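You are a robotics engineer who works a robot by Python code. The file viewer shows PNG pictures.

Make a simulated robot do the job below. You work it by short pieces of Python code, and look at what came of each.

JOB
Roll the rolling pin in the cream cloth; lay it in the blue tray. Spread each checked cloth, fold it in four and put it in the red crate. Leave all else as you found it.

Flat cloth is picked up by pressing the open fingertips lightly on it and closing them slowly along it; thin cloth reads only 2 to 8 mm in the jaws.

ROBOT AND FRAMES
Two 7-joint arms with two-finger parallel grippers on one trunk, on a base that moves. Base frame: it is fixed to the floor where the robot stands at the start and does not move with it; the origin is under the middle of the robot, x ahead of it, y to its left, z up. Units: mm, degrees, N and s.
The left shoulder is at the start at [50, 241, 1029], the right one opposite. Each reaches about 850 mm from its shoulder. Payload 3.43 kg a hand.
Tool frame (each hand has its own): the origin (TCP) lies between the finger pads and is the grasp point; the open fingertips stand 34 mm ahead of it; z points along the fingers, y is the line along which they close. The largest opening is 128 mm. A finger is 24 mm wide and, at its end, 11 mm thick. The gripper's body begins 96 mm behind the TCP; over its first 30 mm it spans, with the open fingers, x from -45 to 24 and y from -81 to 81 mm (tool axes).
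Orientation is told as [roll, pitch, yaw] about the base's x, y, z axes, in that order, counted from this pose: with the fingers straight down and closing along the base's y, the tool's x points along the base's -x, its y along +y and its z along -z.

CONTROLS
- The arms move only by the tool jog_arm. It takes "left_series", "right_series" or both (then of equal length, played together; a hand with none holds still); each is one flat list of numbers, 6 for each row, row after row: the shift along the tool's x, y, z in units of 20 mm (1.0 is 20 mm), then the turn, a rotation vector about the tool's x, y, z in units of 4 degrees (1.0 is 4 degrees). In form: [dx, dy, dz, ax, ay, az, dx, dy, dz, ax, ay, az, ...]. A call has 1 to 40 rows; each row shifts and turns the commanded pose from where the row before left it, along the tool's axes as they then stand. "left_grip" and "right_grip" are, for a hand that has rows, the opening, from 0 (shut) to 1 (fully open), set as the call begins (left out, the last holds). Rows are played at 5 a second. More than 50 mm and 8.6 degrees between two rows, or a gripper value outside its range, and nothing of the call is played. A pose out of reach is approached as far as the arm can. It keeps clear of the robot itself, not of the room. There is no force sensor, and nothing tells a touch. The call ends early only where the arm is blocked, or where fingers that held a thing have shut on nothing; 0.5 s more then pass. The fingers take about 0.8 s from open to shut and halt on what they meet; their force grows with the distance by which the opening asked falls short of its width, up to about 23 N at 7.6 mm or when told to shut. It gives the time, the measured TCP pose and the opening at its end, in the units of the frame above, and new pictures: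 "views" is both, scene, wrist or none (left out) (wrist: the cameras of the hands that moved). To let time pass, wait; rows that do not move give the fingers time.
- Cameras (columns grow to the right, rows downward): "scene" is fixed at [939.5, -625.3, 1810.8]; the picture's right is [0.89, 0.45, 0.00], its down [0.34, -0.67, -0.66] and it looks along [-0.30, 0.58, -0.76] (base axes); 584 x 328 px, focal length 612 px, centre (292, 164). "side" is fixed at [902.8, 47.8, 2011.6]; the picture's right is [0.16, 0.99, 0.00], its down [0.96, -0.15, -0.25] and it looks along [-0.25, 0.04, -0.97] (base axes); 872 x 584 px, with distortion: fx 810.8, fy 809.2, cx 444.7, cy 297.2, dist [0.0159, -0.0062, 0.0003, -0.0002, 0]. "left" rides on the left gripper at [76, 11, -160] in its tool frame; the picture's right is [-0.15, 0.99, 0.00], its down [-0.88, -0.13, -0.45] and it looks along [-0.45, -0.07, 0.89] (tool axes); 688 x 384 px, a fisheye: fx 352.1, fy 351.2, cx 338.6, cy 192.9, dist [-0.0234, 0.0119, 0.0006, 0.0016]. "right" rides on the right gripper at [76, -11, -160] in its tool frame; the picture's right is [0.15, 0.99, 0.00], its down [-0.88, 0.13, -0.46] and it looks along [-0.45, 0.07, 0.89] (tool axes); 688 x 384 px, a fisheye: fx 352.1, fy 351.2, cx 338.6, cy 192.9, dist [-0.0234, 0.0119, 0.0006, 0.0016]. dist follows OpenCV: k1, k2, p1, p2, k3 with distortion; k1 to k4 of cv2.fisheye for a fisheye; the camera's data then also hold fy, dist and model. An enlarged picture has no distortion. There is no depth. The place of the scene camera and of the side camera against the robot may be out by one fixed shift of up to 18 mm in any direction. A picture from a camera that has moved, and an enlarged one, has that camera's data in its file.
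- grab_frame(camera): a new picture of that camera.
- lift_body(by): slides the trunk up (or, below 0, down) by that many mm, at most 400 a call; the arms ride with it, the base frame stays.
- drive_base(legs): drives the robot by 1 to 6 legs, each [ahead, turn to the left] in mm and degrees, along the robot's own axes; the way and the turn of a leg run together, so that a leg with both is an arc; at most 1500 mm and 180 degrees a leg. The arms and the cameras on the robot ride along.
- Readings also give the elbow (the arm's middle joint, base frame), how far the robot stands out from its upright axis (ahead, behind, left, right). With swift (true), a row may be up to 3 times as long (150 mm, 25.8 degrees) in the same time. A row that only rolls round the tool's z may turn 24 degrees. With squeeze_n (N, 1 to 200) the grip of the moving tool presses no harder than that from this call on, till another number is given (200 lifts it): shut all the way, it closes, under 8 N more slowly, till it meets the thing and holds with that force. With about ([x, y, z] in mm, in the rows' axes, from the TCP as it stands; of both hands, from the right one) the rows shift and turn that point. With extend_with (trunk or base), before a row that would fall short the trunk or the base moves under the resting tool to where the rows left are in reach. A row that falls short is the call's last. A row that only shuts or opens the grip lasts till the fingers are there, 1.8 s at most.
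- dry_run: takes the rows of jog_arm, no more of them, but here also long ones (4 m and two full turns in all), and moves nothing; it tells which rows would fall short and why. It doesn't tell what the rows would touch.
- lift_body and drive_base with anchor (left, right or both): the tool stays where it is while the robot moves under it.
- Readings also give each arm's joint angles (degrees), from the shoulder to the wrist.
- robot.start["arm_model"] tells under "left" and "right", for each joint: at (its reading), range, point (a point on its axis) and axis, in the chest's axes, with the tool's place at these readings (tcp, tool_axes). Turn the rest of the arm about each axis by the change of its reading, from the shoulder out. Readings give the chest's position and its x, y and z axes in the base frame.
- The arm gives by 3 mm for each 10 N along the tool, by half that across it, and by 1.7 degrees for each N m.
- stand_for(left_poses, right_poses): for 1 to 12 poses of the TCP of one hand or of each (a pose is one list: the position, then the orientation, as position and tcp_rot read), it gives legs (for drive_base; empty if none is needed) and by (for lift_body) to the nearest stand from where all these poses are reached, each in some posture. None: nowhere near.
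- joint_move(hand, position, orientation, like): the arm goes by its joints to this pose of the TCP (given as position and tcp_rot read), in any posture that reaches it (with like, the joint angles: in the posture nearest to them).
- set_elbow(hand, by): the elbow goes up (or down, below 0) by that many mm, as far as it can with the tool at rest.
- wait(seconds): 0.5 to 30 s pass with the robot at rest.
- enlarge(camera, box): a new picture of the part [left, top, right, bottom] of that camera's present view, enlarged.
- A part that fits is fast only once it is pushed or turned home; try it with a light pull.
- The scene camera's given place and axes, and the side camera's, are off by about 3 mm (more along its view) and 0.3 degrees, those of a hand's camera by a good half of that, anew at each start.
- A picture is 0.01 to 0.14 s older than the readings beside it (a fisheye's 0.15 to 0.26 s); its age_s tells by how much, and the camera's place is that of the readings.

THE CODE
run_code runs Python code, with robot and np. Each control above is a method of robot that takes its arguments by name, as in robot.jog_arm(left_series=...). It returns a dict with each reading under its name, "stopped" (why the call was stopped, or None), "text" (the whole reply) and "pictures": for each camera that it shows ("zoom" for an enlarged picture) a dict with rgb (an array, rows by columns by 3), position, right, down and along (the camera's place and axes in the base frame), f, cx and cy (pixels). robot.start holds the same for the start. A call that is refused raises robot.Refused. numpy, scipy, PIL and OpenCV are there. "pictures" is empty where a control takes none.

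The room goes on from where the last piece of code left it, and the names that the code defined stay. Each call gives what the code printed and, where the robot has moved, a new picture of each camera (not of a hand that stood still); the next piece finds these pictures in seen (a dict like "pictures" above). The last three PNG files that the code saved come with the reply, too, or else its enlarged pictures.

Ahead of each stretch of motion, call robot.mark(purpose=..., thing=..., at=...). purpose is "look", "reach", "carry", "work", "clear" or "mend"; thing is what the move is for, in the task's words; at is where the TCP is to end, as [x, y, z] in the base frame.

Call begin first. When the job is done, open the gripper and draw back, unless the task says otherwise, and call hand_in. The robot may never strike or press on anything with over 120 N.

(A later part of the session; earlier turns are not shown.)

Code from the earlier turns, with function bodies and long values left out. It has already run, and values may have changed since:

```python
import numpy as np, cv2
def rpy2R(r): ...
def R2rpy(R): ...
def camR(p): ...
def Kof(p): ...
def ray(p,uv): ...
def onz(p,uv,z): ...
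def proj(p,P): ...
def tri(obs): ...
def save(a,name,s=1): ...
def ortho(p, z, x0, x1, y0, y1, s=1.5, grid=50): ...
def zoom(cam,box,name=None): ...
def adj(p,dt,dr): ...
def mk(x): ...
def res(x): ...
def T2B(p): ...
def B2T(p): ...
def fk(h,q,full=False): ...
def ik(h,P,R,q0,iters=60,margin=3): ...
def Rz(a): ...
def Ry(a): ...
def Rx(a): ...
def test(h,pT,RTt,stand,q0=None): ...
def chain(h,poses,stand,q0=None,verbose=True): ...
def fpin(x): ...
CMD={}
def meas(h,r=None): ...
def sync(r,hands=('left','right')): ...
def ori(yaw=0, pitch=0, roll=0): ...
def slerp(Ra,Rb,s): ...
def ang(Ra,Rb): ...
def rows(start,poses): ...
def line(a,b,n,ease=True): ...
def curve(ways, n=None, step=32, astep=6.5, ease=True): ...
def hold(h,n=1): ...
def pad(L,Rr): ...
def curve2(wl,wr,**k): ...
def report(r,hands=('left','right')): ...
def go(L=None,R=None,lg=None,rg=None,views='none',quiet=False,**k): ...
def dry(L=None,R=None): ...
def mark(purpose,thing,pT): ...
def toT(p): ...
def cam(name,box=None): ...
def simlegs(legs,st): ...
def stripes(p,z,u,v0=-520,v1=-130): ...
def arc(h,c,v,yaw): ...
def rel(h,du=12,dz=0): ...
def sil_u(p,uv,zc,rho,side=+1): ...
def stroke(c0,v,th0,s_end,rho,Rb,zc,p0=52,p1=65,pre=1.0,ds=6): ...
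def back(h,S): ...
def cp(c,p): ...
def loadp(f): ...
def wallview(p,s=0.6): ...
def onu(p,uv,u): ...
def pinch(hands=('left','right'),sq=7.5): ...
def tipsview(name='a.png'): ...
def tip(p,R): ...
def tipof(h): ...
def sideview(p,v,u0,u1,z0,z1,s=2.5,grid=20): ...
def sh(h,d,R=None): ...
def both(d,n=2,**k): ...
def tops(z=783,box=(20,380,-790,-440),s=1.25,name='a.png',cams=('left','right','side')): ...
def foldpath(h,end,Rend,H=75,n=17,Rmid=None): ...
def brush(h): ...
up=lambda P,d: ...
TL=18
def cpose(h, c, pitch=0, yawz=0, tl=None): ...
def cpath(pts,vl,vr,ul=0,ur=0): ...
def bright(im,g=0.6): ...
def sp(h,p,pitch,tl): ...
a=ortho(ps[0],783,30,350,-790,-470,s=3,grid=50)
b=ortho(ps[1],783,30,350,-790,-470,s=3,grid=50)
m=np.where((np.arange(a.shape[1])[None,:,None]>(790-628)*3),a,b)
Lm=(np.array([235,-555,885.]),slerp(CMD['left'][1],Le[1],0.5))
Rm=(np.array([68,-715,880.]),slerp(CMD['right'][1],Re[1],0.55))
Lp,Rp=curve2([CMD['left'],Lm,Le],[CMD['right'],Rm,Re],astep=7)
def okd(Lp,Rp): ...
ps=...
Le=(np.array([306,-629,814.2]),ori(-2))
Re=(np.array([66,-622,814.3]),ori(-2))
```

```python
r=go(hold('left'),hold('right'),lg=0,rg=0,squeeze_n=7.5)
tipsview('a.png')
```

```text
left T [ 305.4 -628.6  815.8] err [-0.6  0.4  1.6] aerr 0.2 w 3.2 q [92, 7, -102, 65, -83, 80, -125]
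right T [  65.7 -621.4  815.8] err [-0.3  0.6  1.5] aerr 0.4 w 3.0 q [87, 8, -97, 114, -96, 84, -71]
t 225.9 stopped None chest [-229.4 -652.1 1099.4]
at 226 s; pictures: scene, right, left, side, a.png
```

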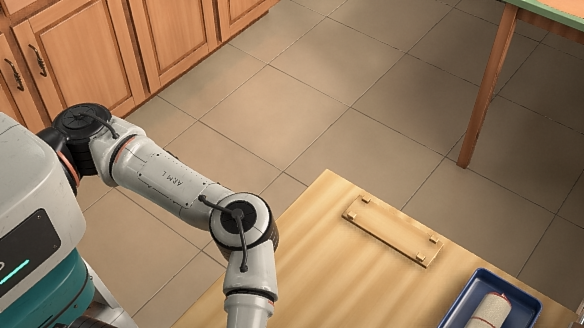

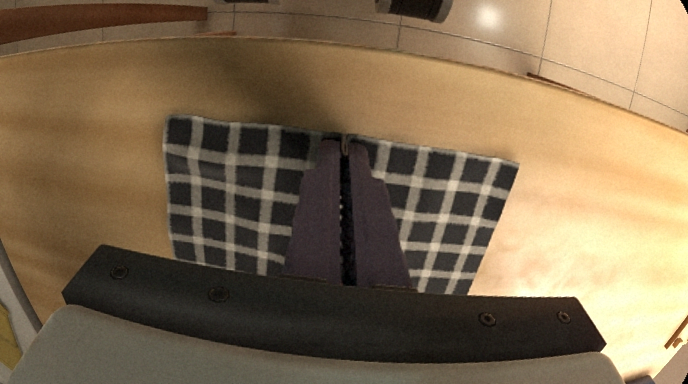

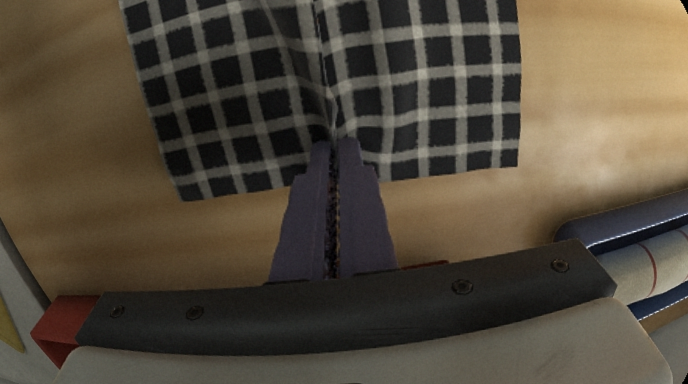

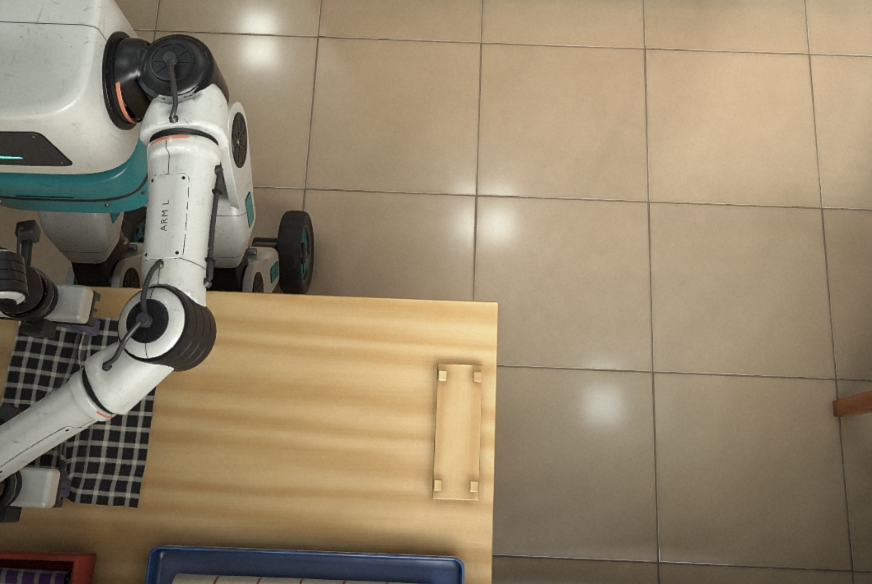

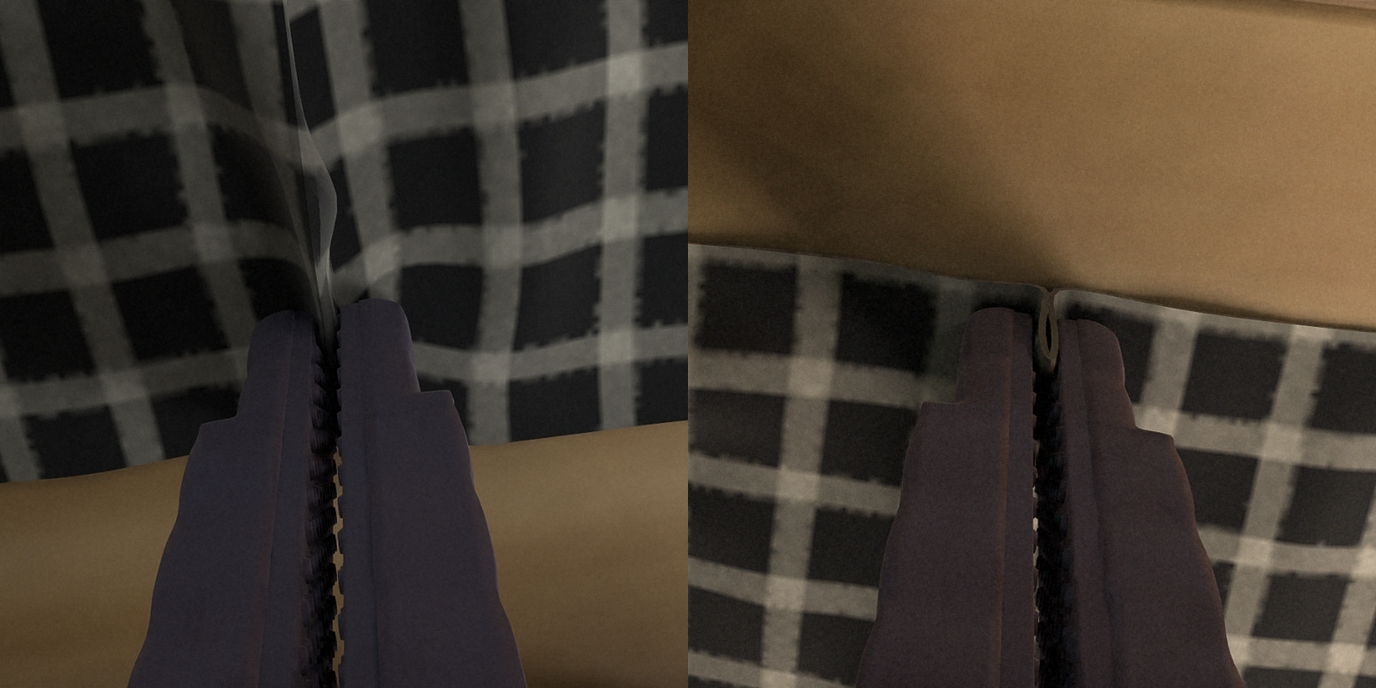

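```python
def f1(pts,ul=307,ur=65):
    return [CMD['left']]+[tip((ul,v,z),ori(0,0,ro)) for v,z,ro in pts],[CMD['right']]+[tip((ur,v,z),ori(0,0,ro)) for v,z,ro in pts]
wl,wr=f1([(-621,835,0),(-600,900,3),(-548,926,8)])
Lp,Rp=curve2(wl,wr,step=20)
if okd(Lp,Rp):
    mark('work','black checked cloth: first fold',Lp[-1][0])
    r=go(Lp,Rp)
    La=cam('left'); Ra=cam('right')
    save(np.hstack([bright(cam('left',[240,20,440,220])['rgb']),bright(cam('right',[240,70,440,270])['rgb'])]),'a.png')
```

```text
every row is in reach
left T [ 306.9 -551.9  960.6] err [-0.1  0.9  0.9] aerr 0.6 w 3.2 q [107, 14, -100, 69, -77, 97, -127]
right T [  65.5 -552.6  960.8] err [0.5 0.2 1.1] aerr 0.3 w 3.0 q [99, 1, -80, 105, -80, 90, -74]
t 228.5 stopped None chest [-229.  -652.2 1100.2]
at 229 s; pictures: scene, right, left, side, a.png
```

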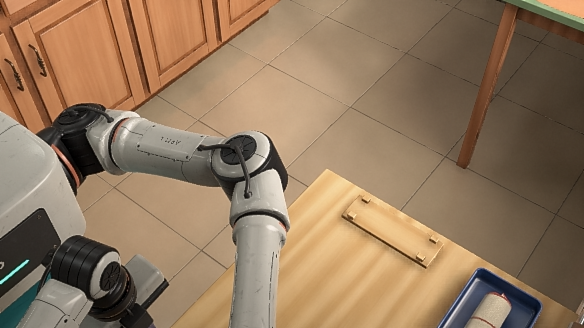

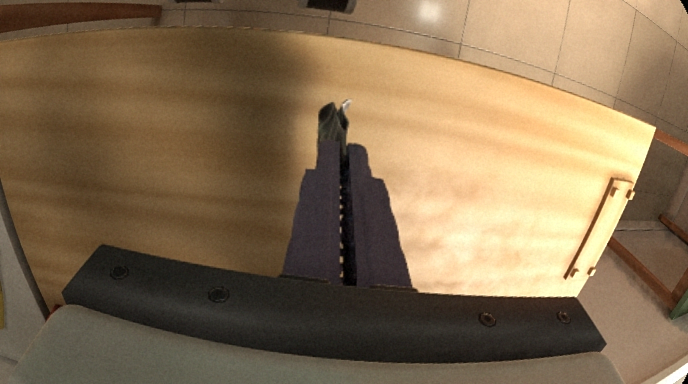

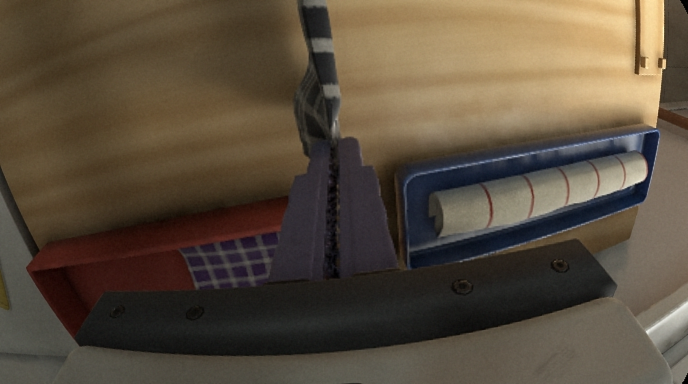

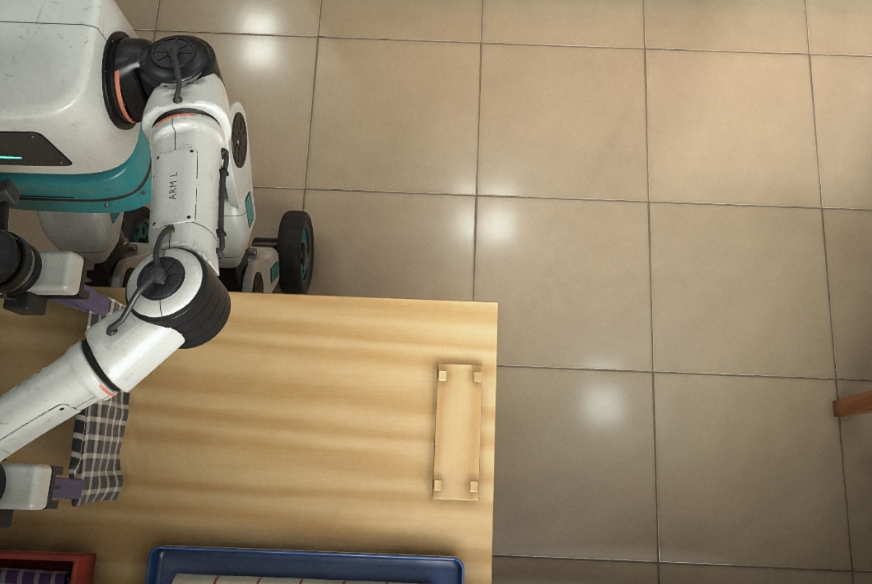

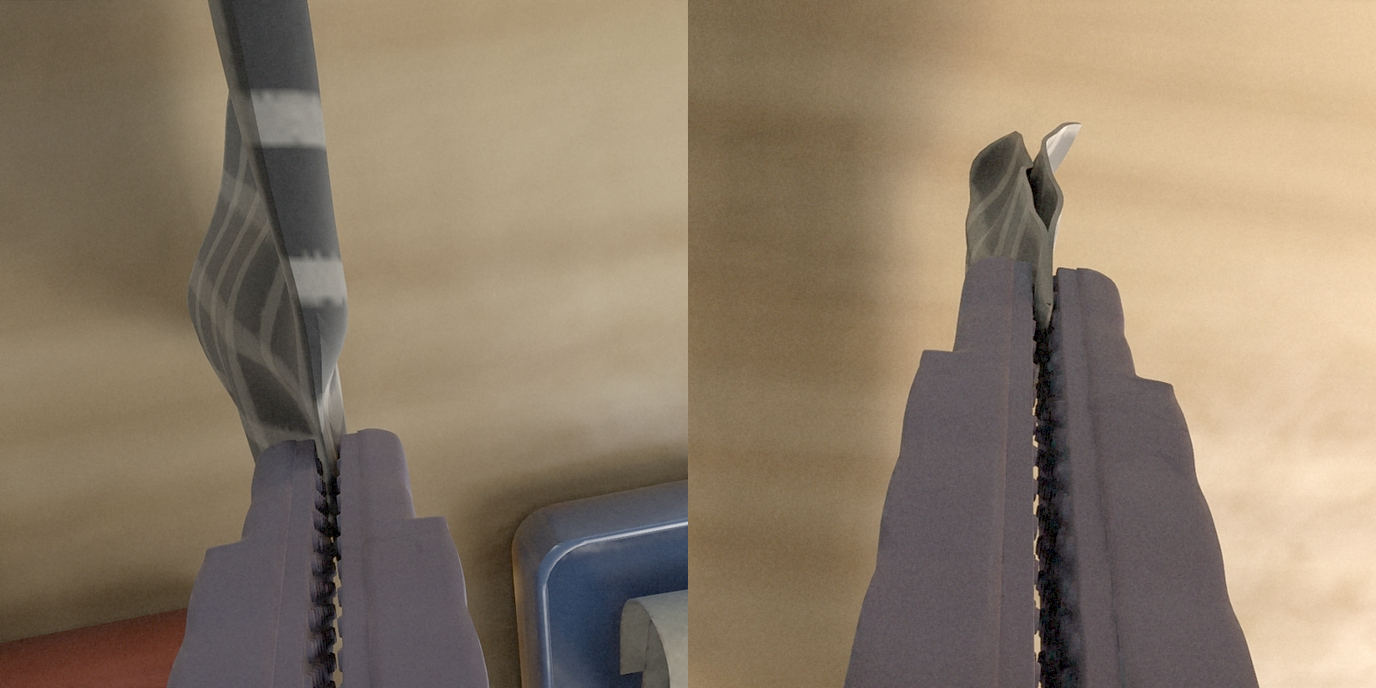

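```python
wl,wr=f1([(-551,910,11),(-566,886,13),(-606,846,15),(-646,808,15),(-672,789,14)])
Lp,Rp=curve2(wl,wr,step=18)
print(len(Lp))
if okd(Lp+[(Lp[-1][0]+[0,-8,0],Lp[-1][1])],Rp+[(Rp[-1][0]+[0,-8,0],Rp[-1][1])]):
    r=go(Lp,Rp)
    ps=tops(785,(20,380,-800,-440),1.25,'c.png')
```

```text
11
every row is in reach
left T [ 306.3 -679.5  822.2] err [-0.7  0.8  0.2] aerr 0.2 w 3.2 q [91, -16, -107, 39, -84, 91, -126]
right T [  64.5 -680.1  822.5] err [-0.5  0.1  0.5] aerr 0.3 w 3.0 q [82, 32, -94, 130, -102, 75, -80]
t 233.5 stopped None chest [-229.2 -652.  1100.2]
at 234 s; pictures: scene, right, left, side, c.png
```

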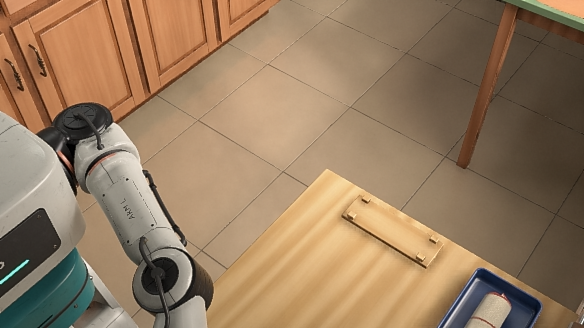

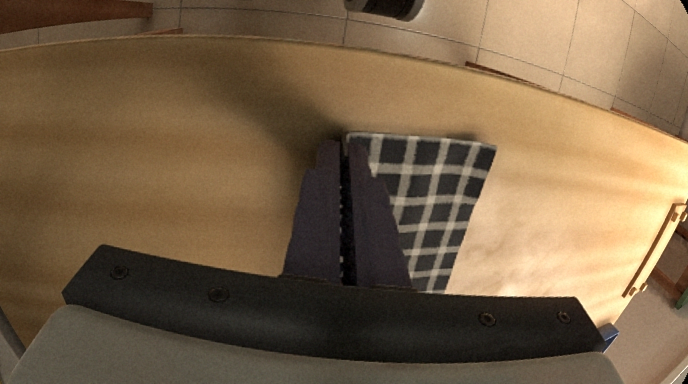

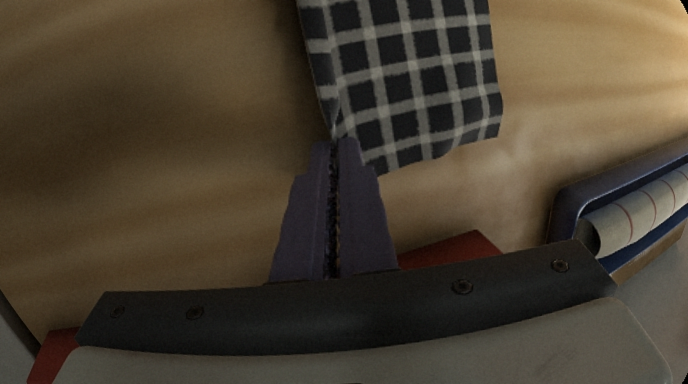

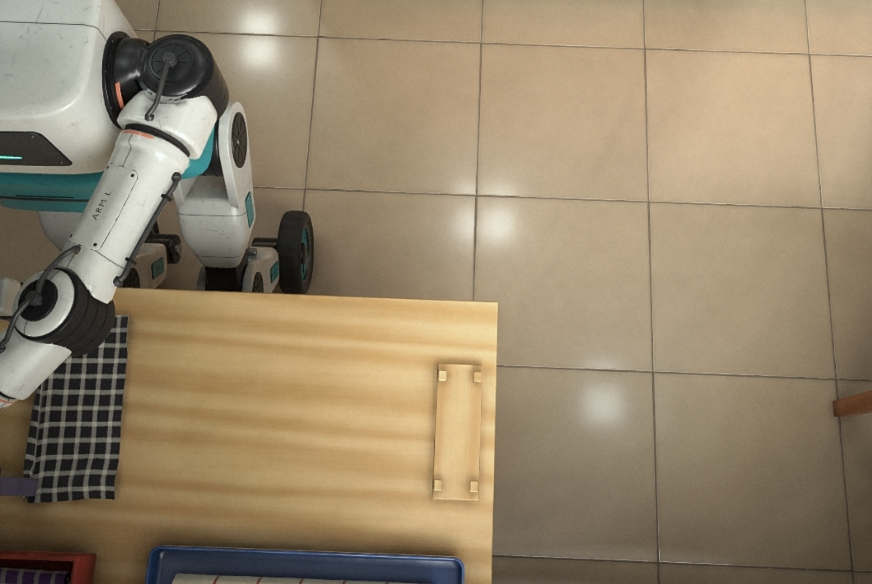

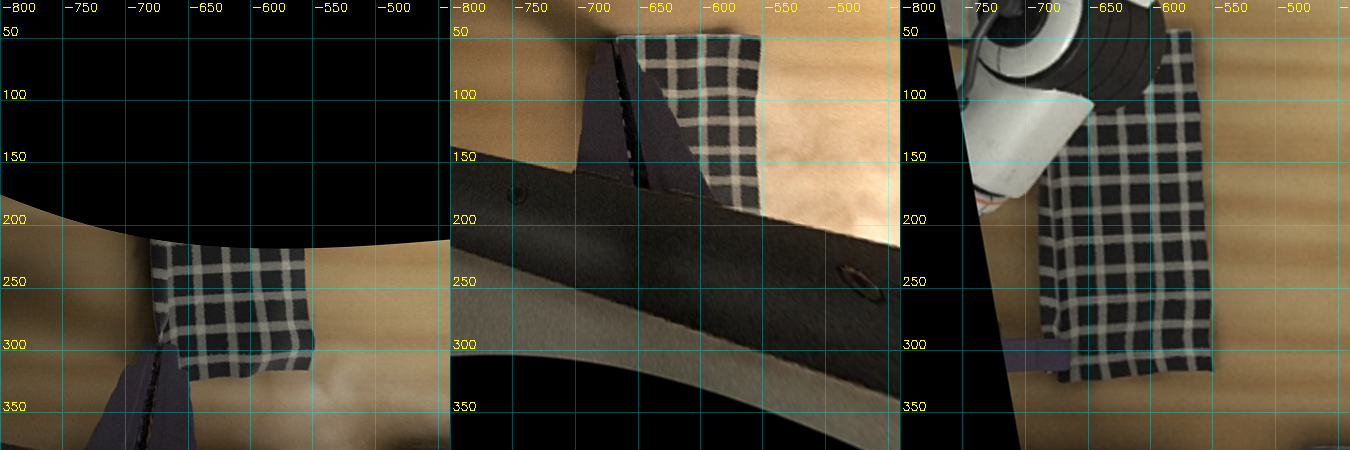

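```python
mark('clear','black checked cloth',CMD['left'][0]+[0,-7,50])
r=go(line(CMD['left'],sh('left',(0,-7,0)),3,ease=False),line(CMD['right'],sh('right',(0,-7,0)),3,ease=False),lg=24,rg=24,squeeze_n=200,quiet=True)
a=tip((307,-680,845),ori(8,0,5)); b=tip((65,-680,845),ori(-8,0,8))
r=go(line(CMD['left'],a,4),line(CMD['right'],b,4))
ps=tops(785,(20,380,-800,-440),1.25,'c.png')
save(np.hstack([bright(cam('left',[290,60,490,220])['rgb']),bright(cam('right',[290,70,490,230])['rgb'])]),'a.png')
```

```text
left T [ 307.1 -682.7  880.2] err [0.1 0.3 1.3] aerr 0.5 w 24.3 q [97, -7, -100, 50, -80, 90, -116]
right T [  64.1 -684.9  879.4] err [-0.9 -0.2  0.7] aerr 0.3 w 24.0 q [90, 27, -88, 129, -90, 84, -69]
t 236.0 stopped None chest [-229.2 -652.1 1100.2]
at 236 s; pictures: scene, right, left, side, c.png, a.png
```

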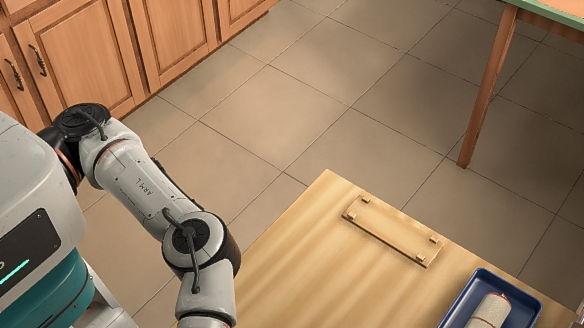

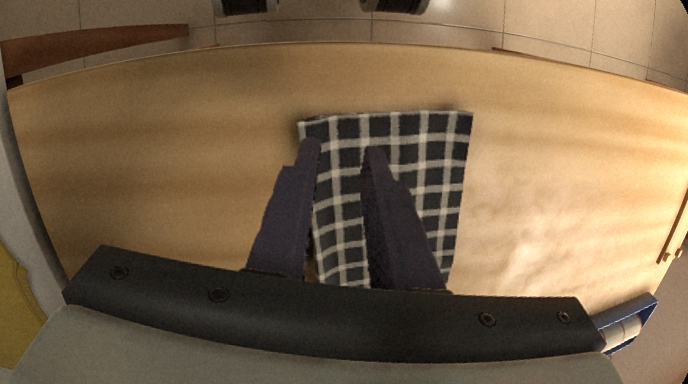

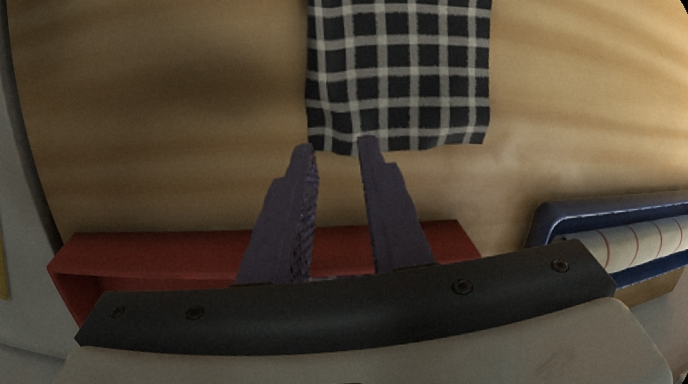

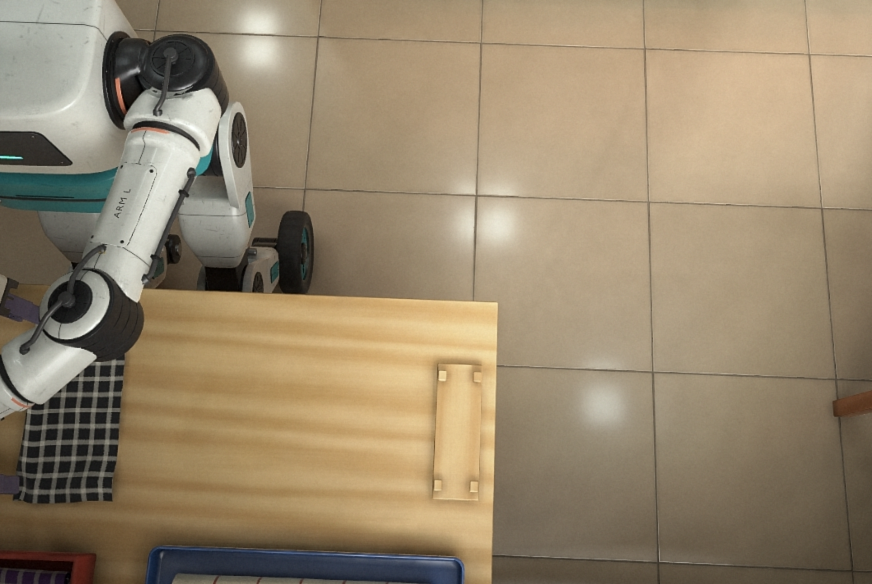

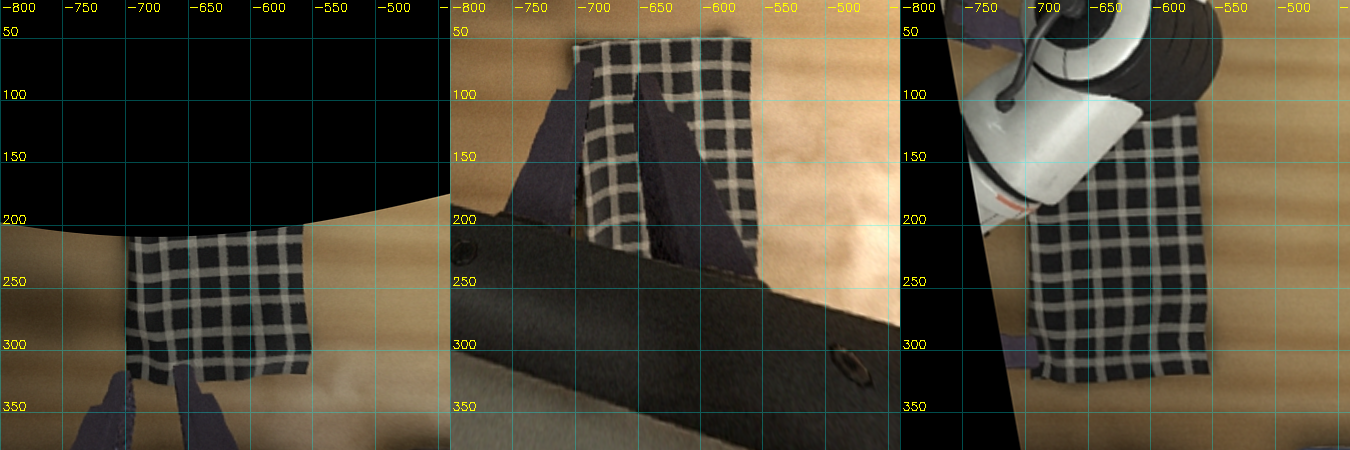

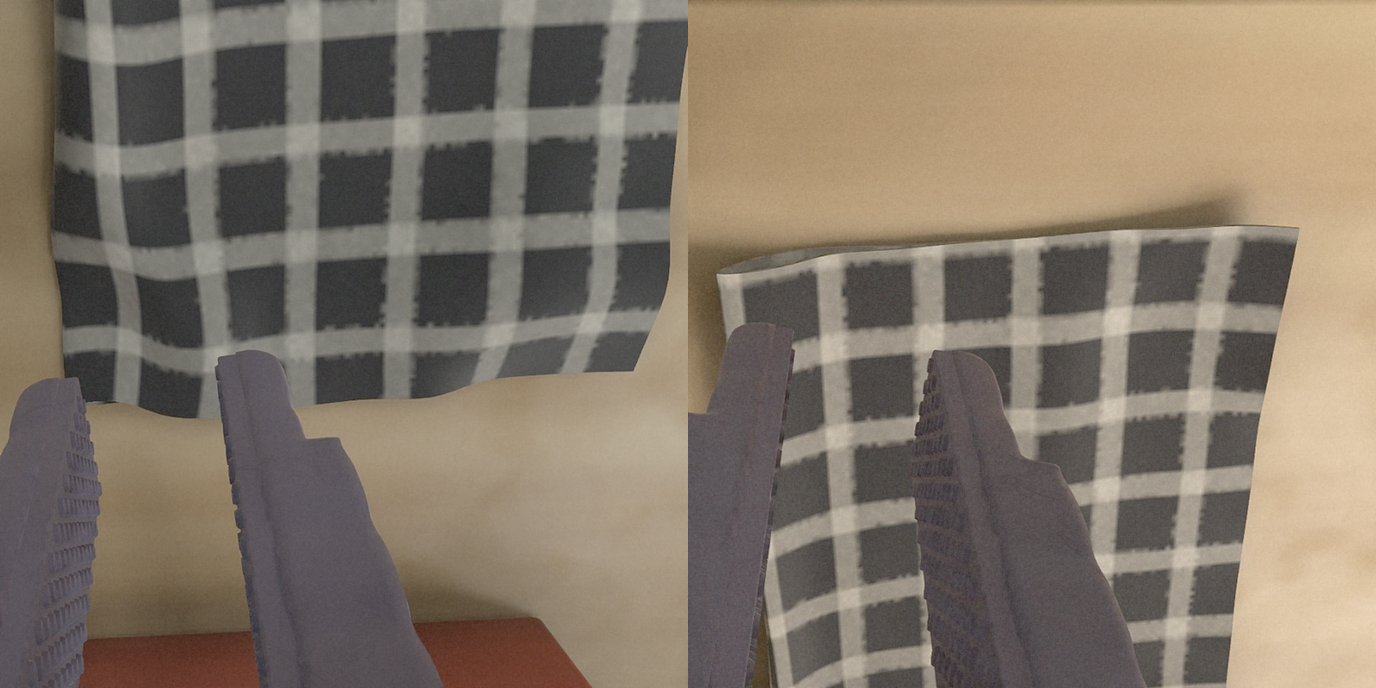

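```python
Sa=cam('side',[40,420,160,520]); save(bright(Sa['rgb']),'a.png')
La=cam('left',[420,70,520,170]); Ra=cam('right',[420,80,500,160])
save(np.hstack([bright(La['rgb']),bright(Ra['rgb'])]),'b.png')
print(Sa['position'])
Sb=cam('side',[0,340,160,520]); save(ortho(Sb,786,100,340,-720,-540,s=4,grid=50),'c.png')
```

```text
[ 311.   -71.8 1999. ]
at 236 s; pictures: a.png, b.png, c.png
```

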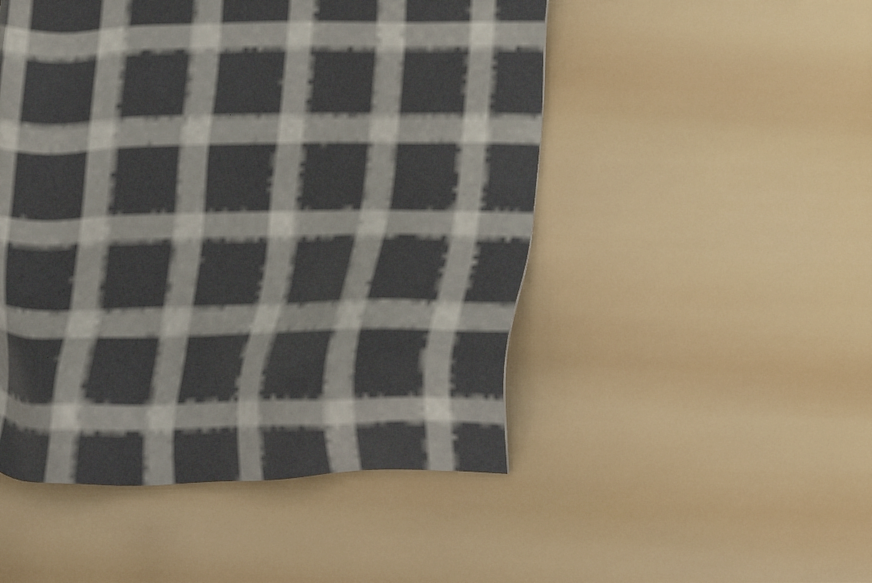

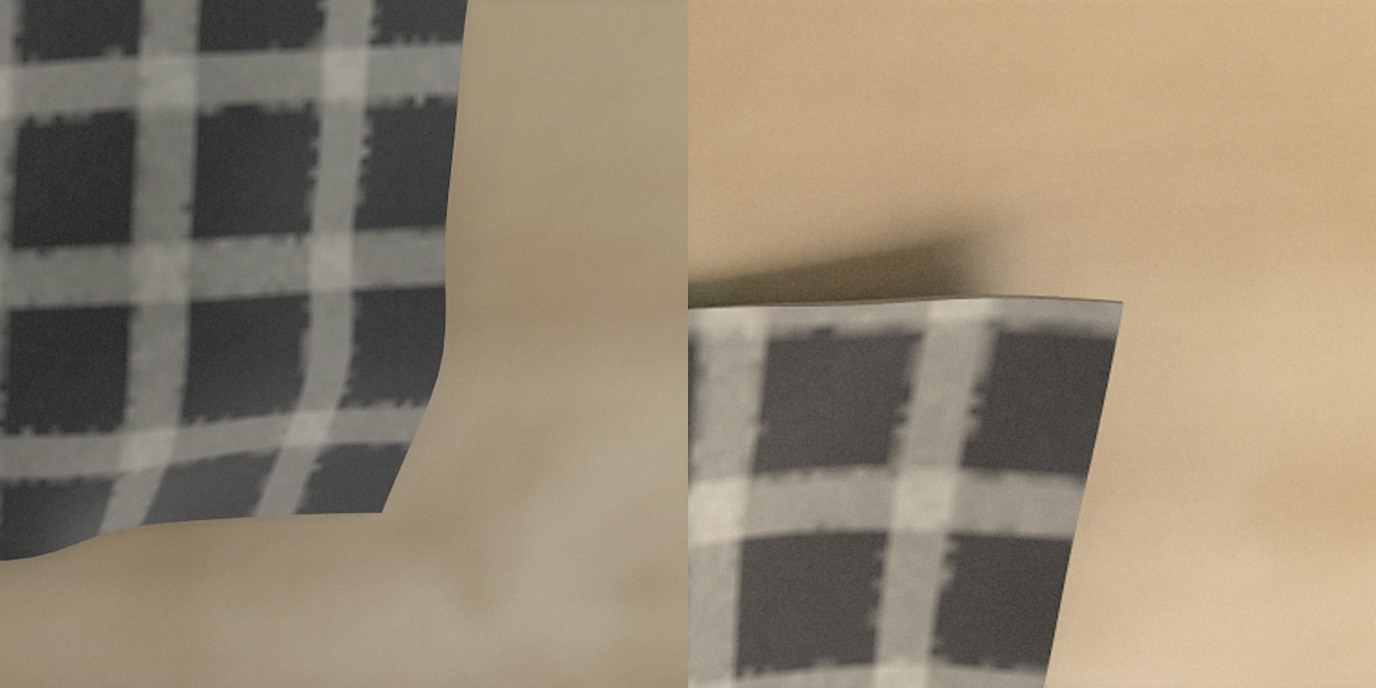

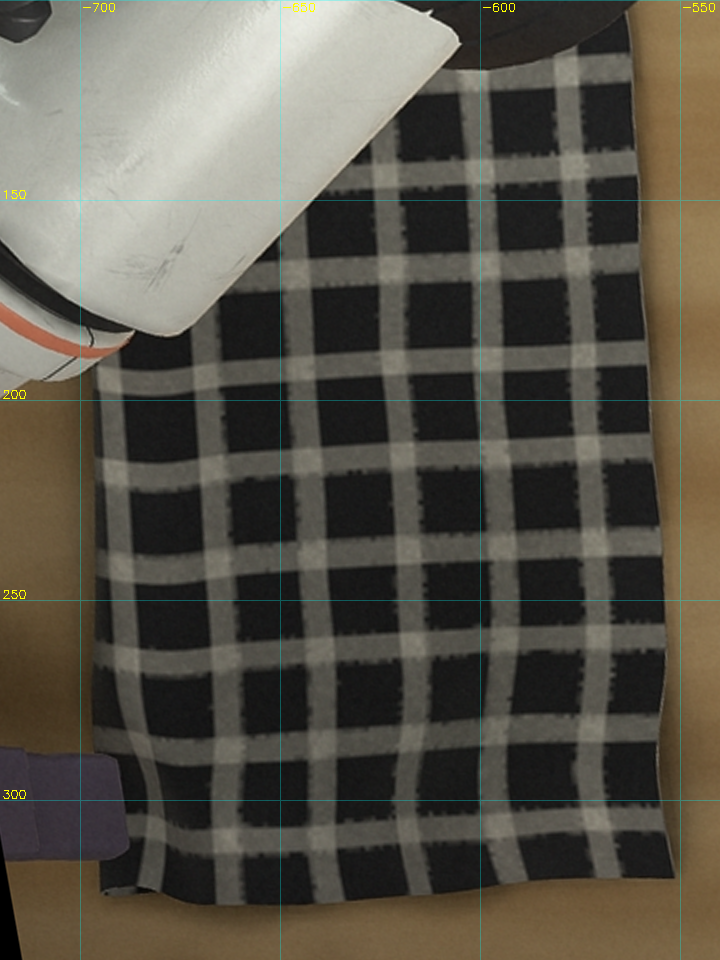

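```python
Lb=cam('left',[290,0,520,170])
save(np.hstack([ortho(Sb,784,200,340,-720,-540,s=4,grid=50),ortho(Lb,784,200,340,-720,-540,s=4,grid=50)]),'c.png')
print(Lb['position'])
# dense height by plane sweep
def sweep(p,q,box,zs,s=2,win=21):
    best=None
    cs=[]
    for z in zs:
        a=cv2.cvtColor(ortho(p,z,*box,s=s,grid=100000),cv2.COLOR_RGB2GRAY).astype(np.float32); b=cv2.cvtColor(ortho(q,z,*box,s=s,grid=100000),cv2.COLOR_RGB2GRAY).astype(np.float32)
        f=lambda x: cv2.GaussianBlur(x,(0,0),win/3)
        a=a-f(a); b=b-f(b)
        cs.append(f(a*b)/np.sqrt(f(a*a)*f(b*b)+1e-3))
    cs=np.array(cs); return np.array(zs)[cs.argmax(0)],cs.max(0)
H,Cc=sweep(Sb,Lb,(200,340,-720,-540),np.arange(776,806,1.0))
np.set_printoptions(linewidth=200)
print('v',np.arange(-690,-550,10))
for u in range(215,325,8): print(u,H[(u-200)*2,(np.arange(-690,-550,10)+720)*2].astype(int))
```

```text
[ 230.9 -695.7 1039.3]
v [-690 -680 -670 -660 -650 -640 -630 -620 -610 -600 -590 -580 -570 -560]
215 [790 782 782 781 781 781 781 782 782 782 783 783 784 784]
223 [790 783 782 782 781 781 782 782 782 782 782 783 784 783]
231 [789 789 783 782 782 782 782 782 782 782 782 784 784 783]
239 [789 788 783 782 782 782 782 782 782 782 782 783 784 782]
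247 [789 788 783 782 782 782 782 782 782 782 782 783 783 782]
255 [789 788 782 782 782 782 783 783 783 783 783 784 783 782]
263 [788 788 782 782 782 782 783 782 783 784 785 785 785 784]
271 [788 787 782 782 781 781 782 782 783 786 787 787 786 785]
279 [787 787 782 782 782 782 784 783 784 788 789 789 787 787]
287 [785 802 789 784 785 782 786 785 788 791 792 792 791 790]
295 [782 802 788 786 783 782 785 787 788 792 792 792 791 791]
303 [782 783 789 788 788 783 787 787 790 792 792 792 791 790]
311 [782 783 795 784 787 784 788 786 789 791 789 790 786 786]
319 [783 783 788 783 782 783 785 785 786 786 784 785 784 785]
at 236 s; pictures: c.png
```

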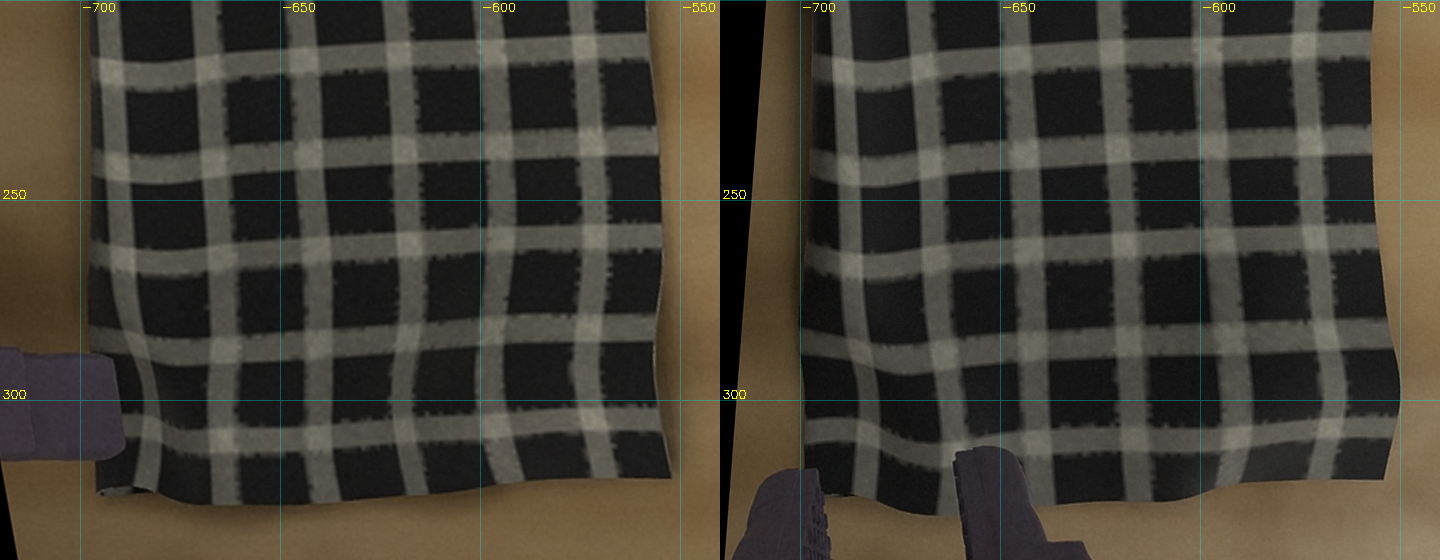

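```python
print(TL)
Le=cpose('left',(189,-575,800),yawz=2.5); Re=cpose('right',(194,-688,800),yawz=2.5)
Lm=tip((270,-575,858),slerp(CMD['left'][1],Le[1],0.5)); Rm=tip((105,-715,858),slerp(CMD['right'][1],Re[1],0.55))
Lm2=tip((205,-560,825),slerp(CMD['left'][1],Le[1],0.9)); Rm2=tip((178,-705,825),slerp(CMD['right'][1],Re[1],0.92))
Lp,Rp=curve2([CMD['left'],Lm,Lm2,Le],[CMD['right'],Rm,Rm2,Re],astep=7.5)
# least distance between the two hands' boxes
def hpts(P):
    p,R=P; g=[]
    for x in (-45,-10,24):
        for y in np.linspace(-81,81,7):
            for z in (-96,-126,-150): g.append((x,y,z))
    for x in (60,80,100):
        for y in (-30,0,30):
            for z in (-145,-180): g.append((x,y,z))
    for y in (-40,40):
        for z in (34,0,-50): g.append((0,y,z))
    return p+np.array(g,float)@R.T
from scipy.spatial.distance import cdist
def gap(Lp,Rp): return [int(cdist(hpts(a),hpts(b)).min()) for a,b in zip(Lp,Rp)]
print(gap(Lp,Rp))
print(okd(Lp,Rp))
```

```text
18
[78, 64, 63, 68, 79, 84, 81, 78, 57, 52, 43, 10]
every row is in reach
True
at 236 s; pictures: scene, side
```

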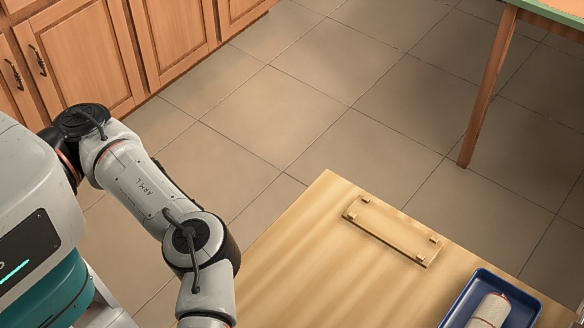

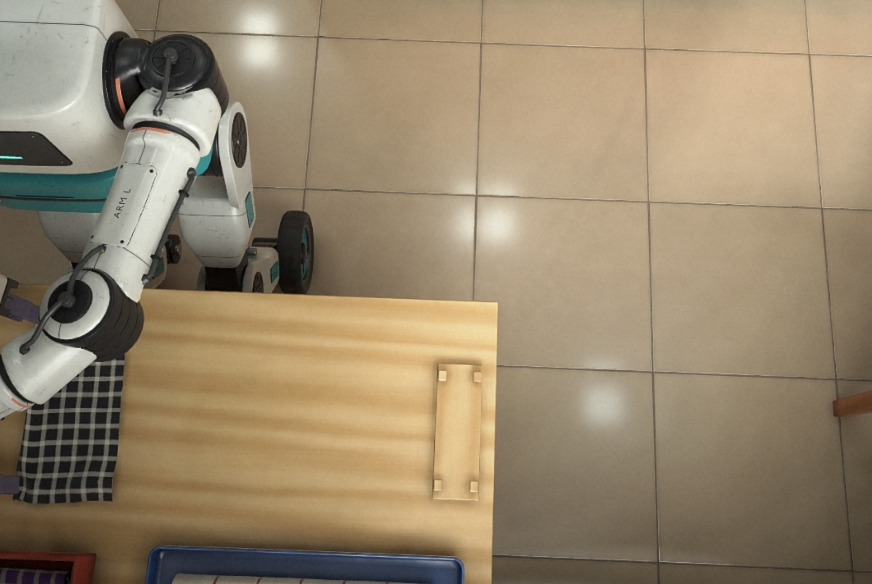

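```python
mark('reach','black checked cloth: middle of the strip',Le[0]-[0,0,20])
r=go(Lp,Rp,lg=60,rg=60)
ps=tops(784,(20,380,-800,-440),1.25,'c.png')
tipsview('a.png')
```

```text
Traceback (most recent call last):
  File "code119", line 2, in <module>
    r=go(Lp,Rp,lg=60,rg=60)
Refused: row 6 steps farther than a row can; nothing moved
at 236 s; pictures: scene, side
```

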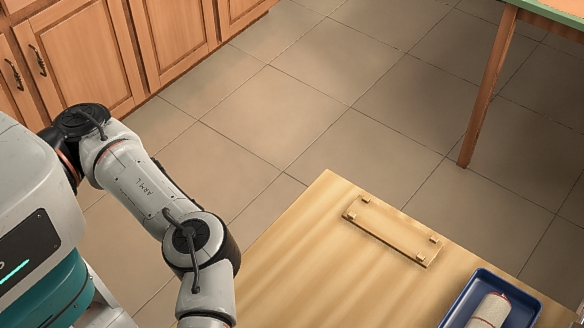

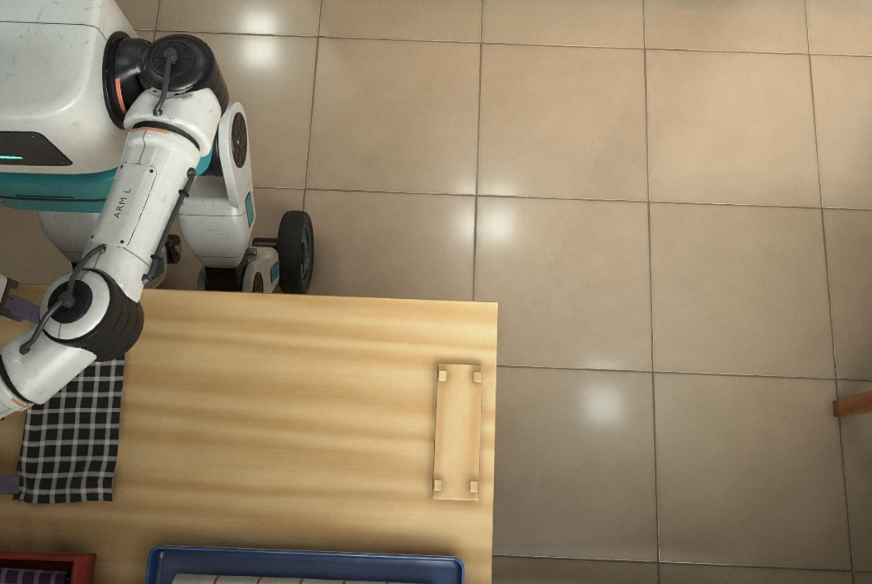

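```python
Lp,Rp=curve2([CMD['left'],Lm,Lm2,Le],[CMD['right'],Rm,Rm2,Re],astep=6.3)
print(len(Lp),CMD['left'][0])
r=go(Lp,Rp,lg=60,rg=60)
ps=tops(784,(20,380,-800,-440),1.25,'c.png')
tipsview('a.png')
```

```text
15 [ 307.  -683.   878.9]
left T [ 187.9 -576.3  836.7] err [-1.2 -0.4  0.7] aerr 0.2 w 60.2 q [97, 38, -105, 111, -83, 60, -18]
right T [ 193.9 -687.5  836.2] err [-0.1 -0.4  0.2] aerr 0.4 w 59.9 q [83, 33, -89, 106, -90, 72, -19]
t 239.5 stopped None chest [-229.1 -652.1 1100. ]
at 240 s; pictures: scene, right, left, side, c.png, a.png
```

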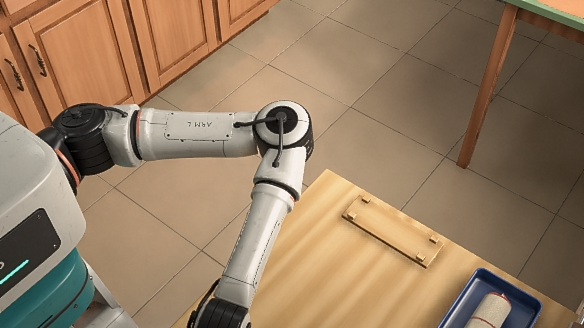

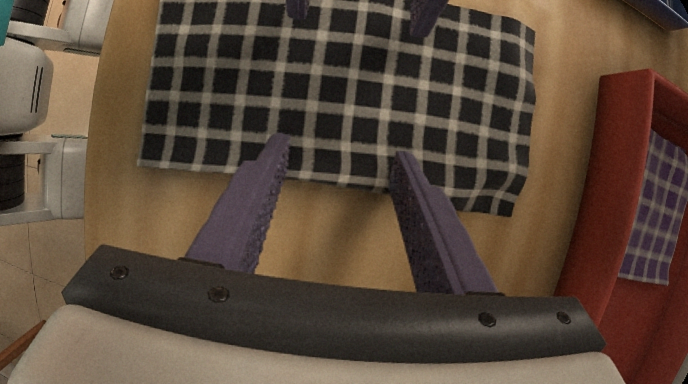

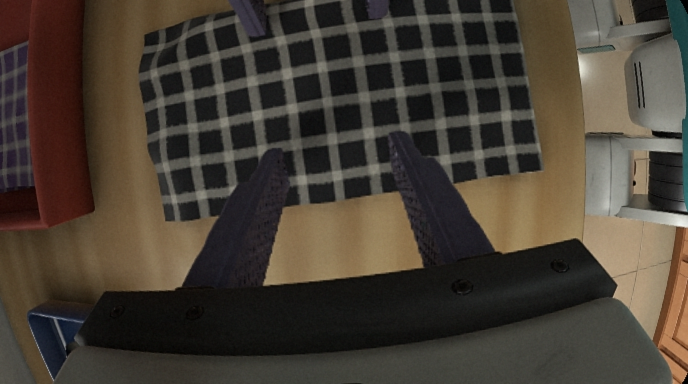

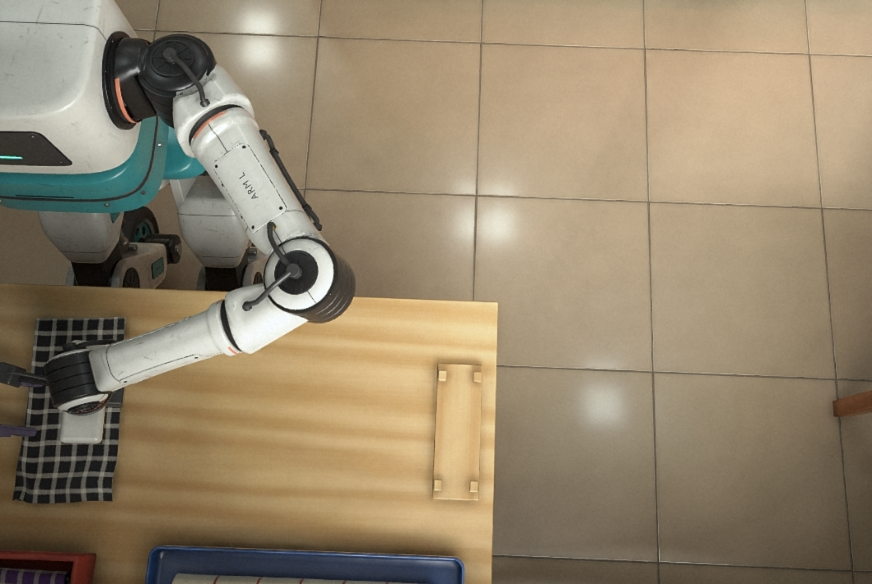

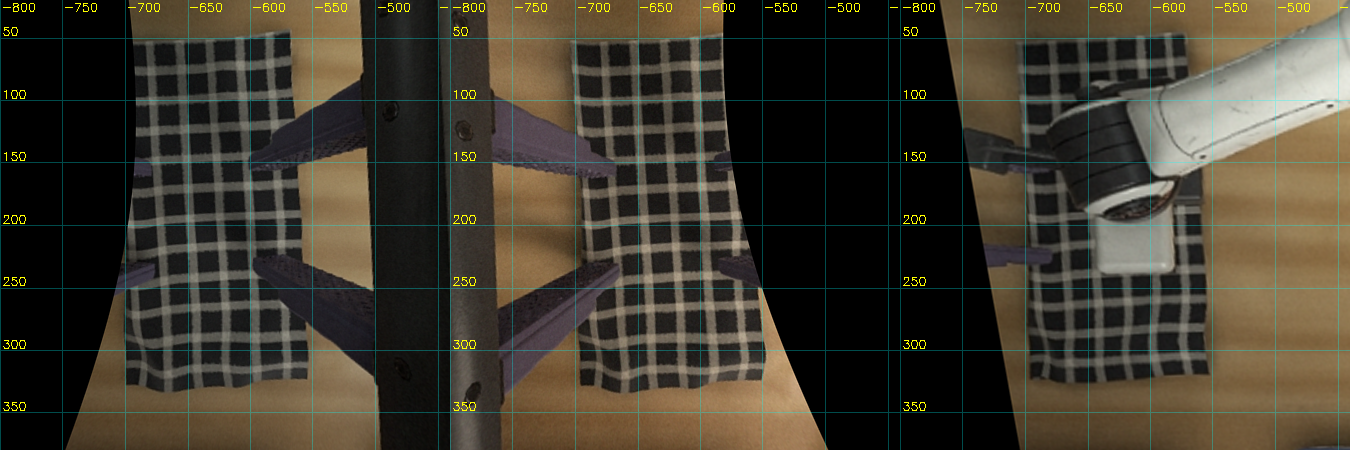

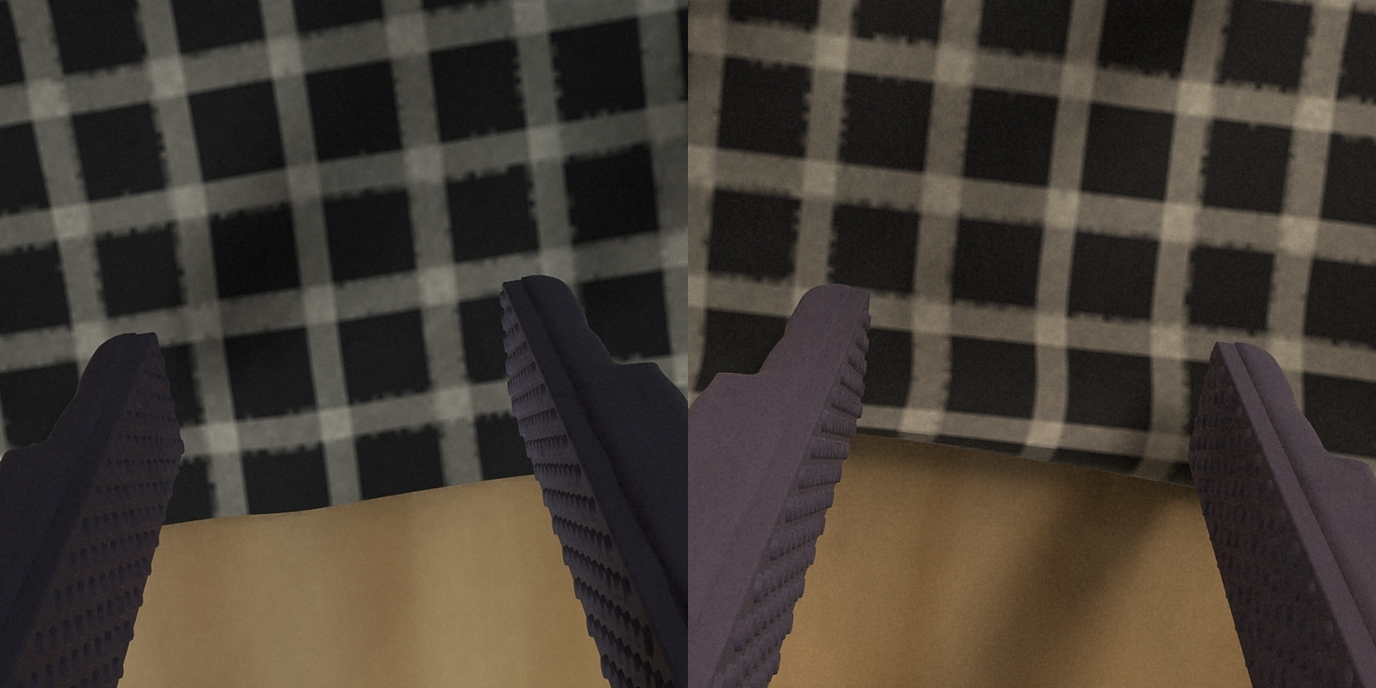

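```python
Le=cpose('left',(190.5,-575,780.3),yawz=2.5); Re=cpose('right',(195,-688,780.3),yawz=2.5)
r=go(line(CMD['left'],Le,3),line(CMD['right'],Re,3))
print(r['text'][:0])
```

```text
left T [ 189.9 -576.3  818.5] err [-0.6 -0.4  2.2] aerr 0.3 w 60.2 q [94, 38, -106, 110, -86, 59, -18]
right T [ 194.3 -687.3  818.1] err [-0.6 -0.2  1.8] aerr 0.3 w 59.9 q [81, 33, -90, 105, -92, 70, -20]
t 240.6 stopped None chest [-229.5 -652.1 1100.1]
at 241 s; pictures: scene, right, left, side
```

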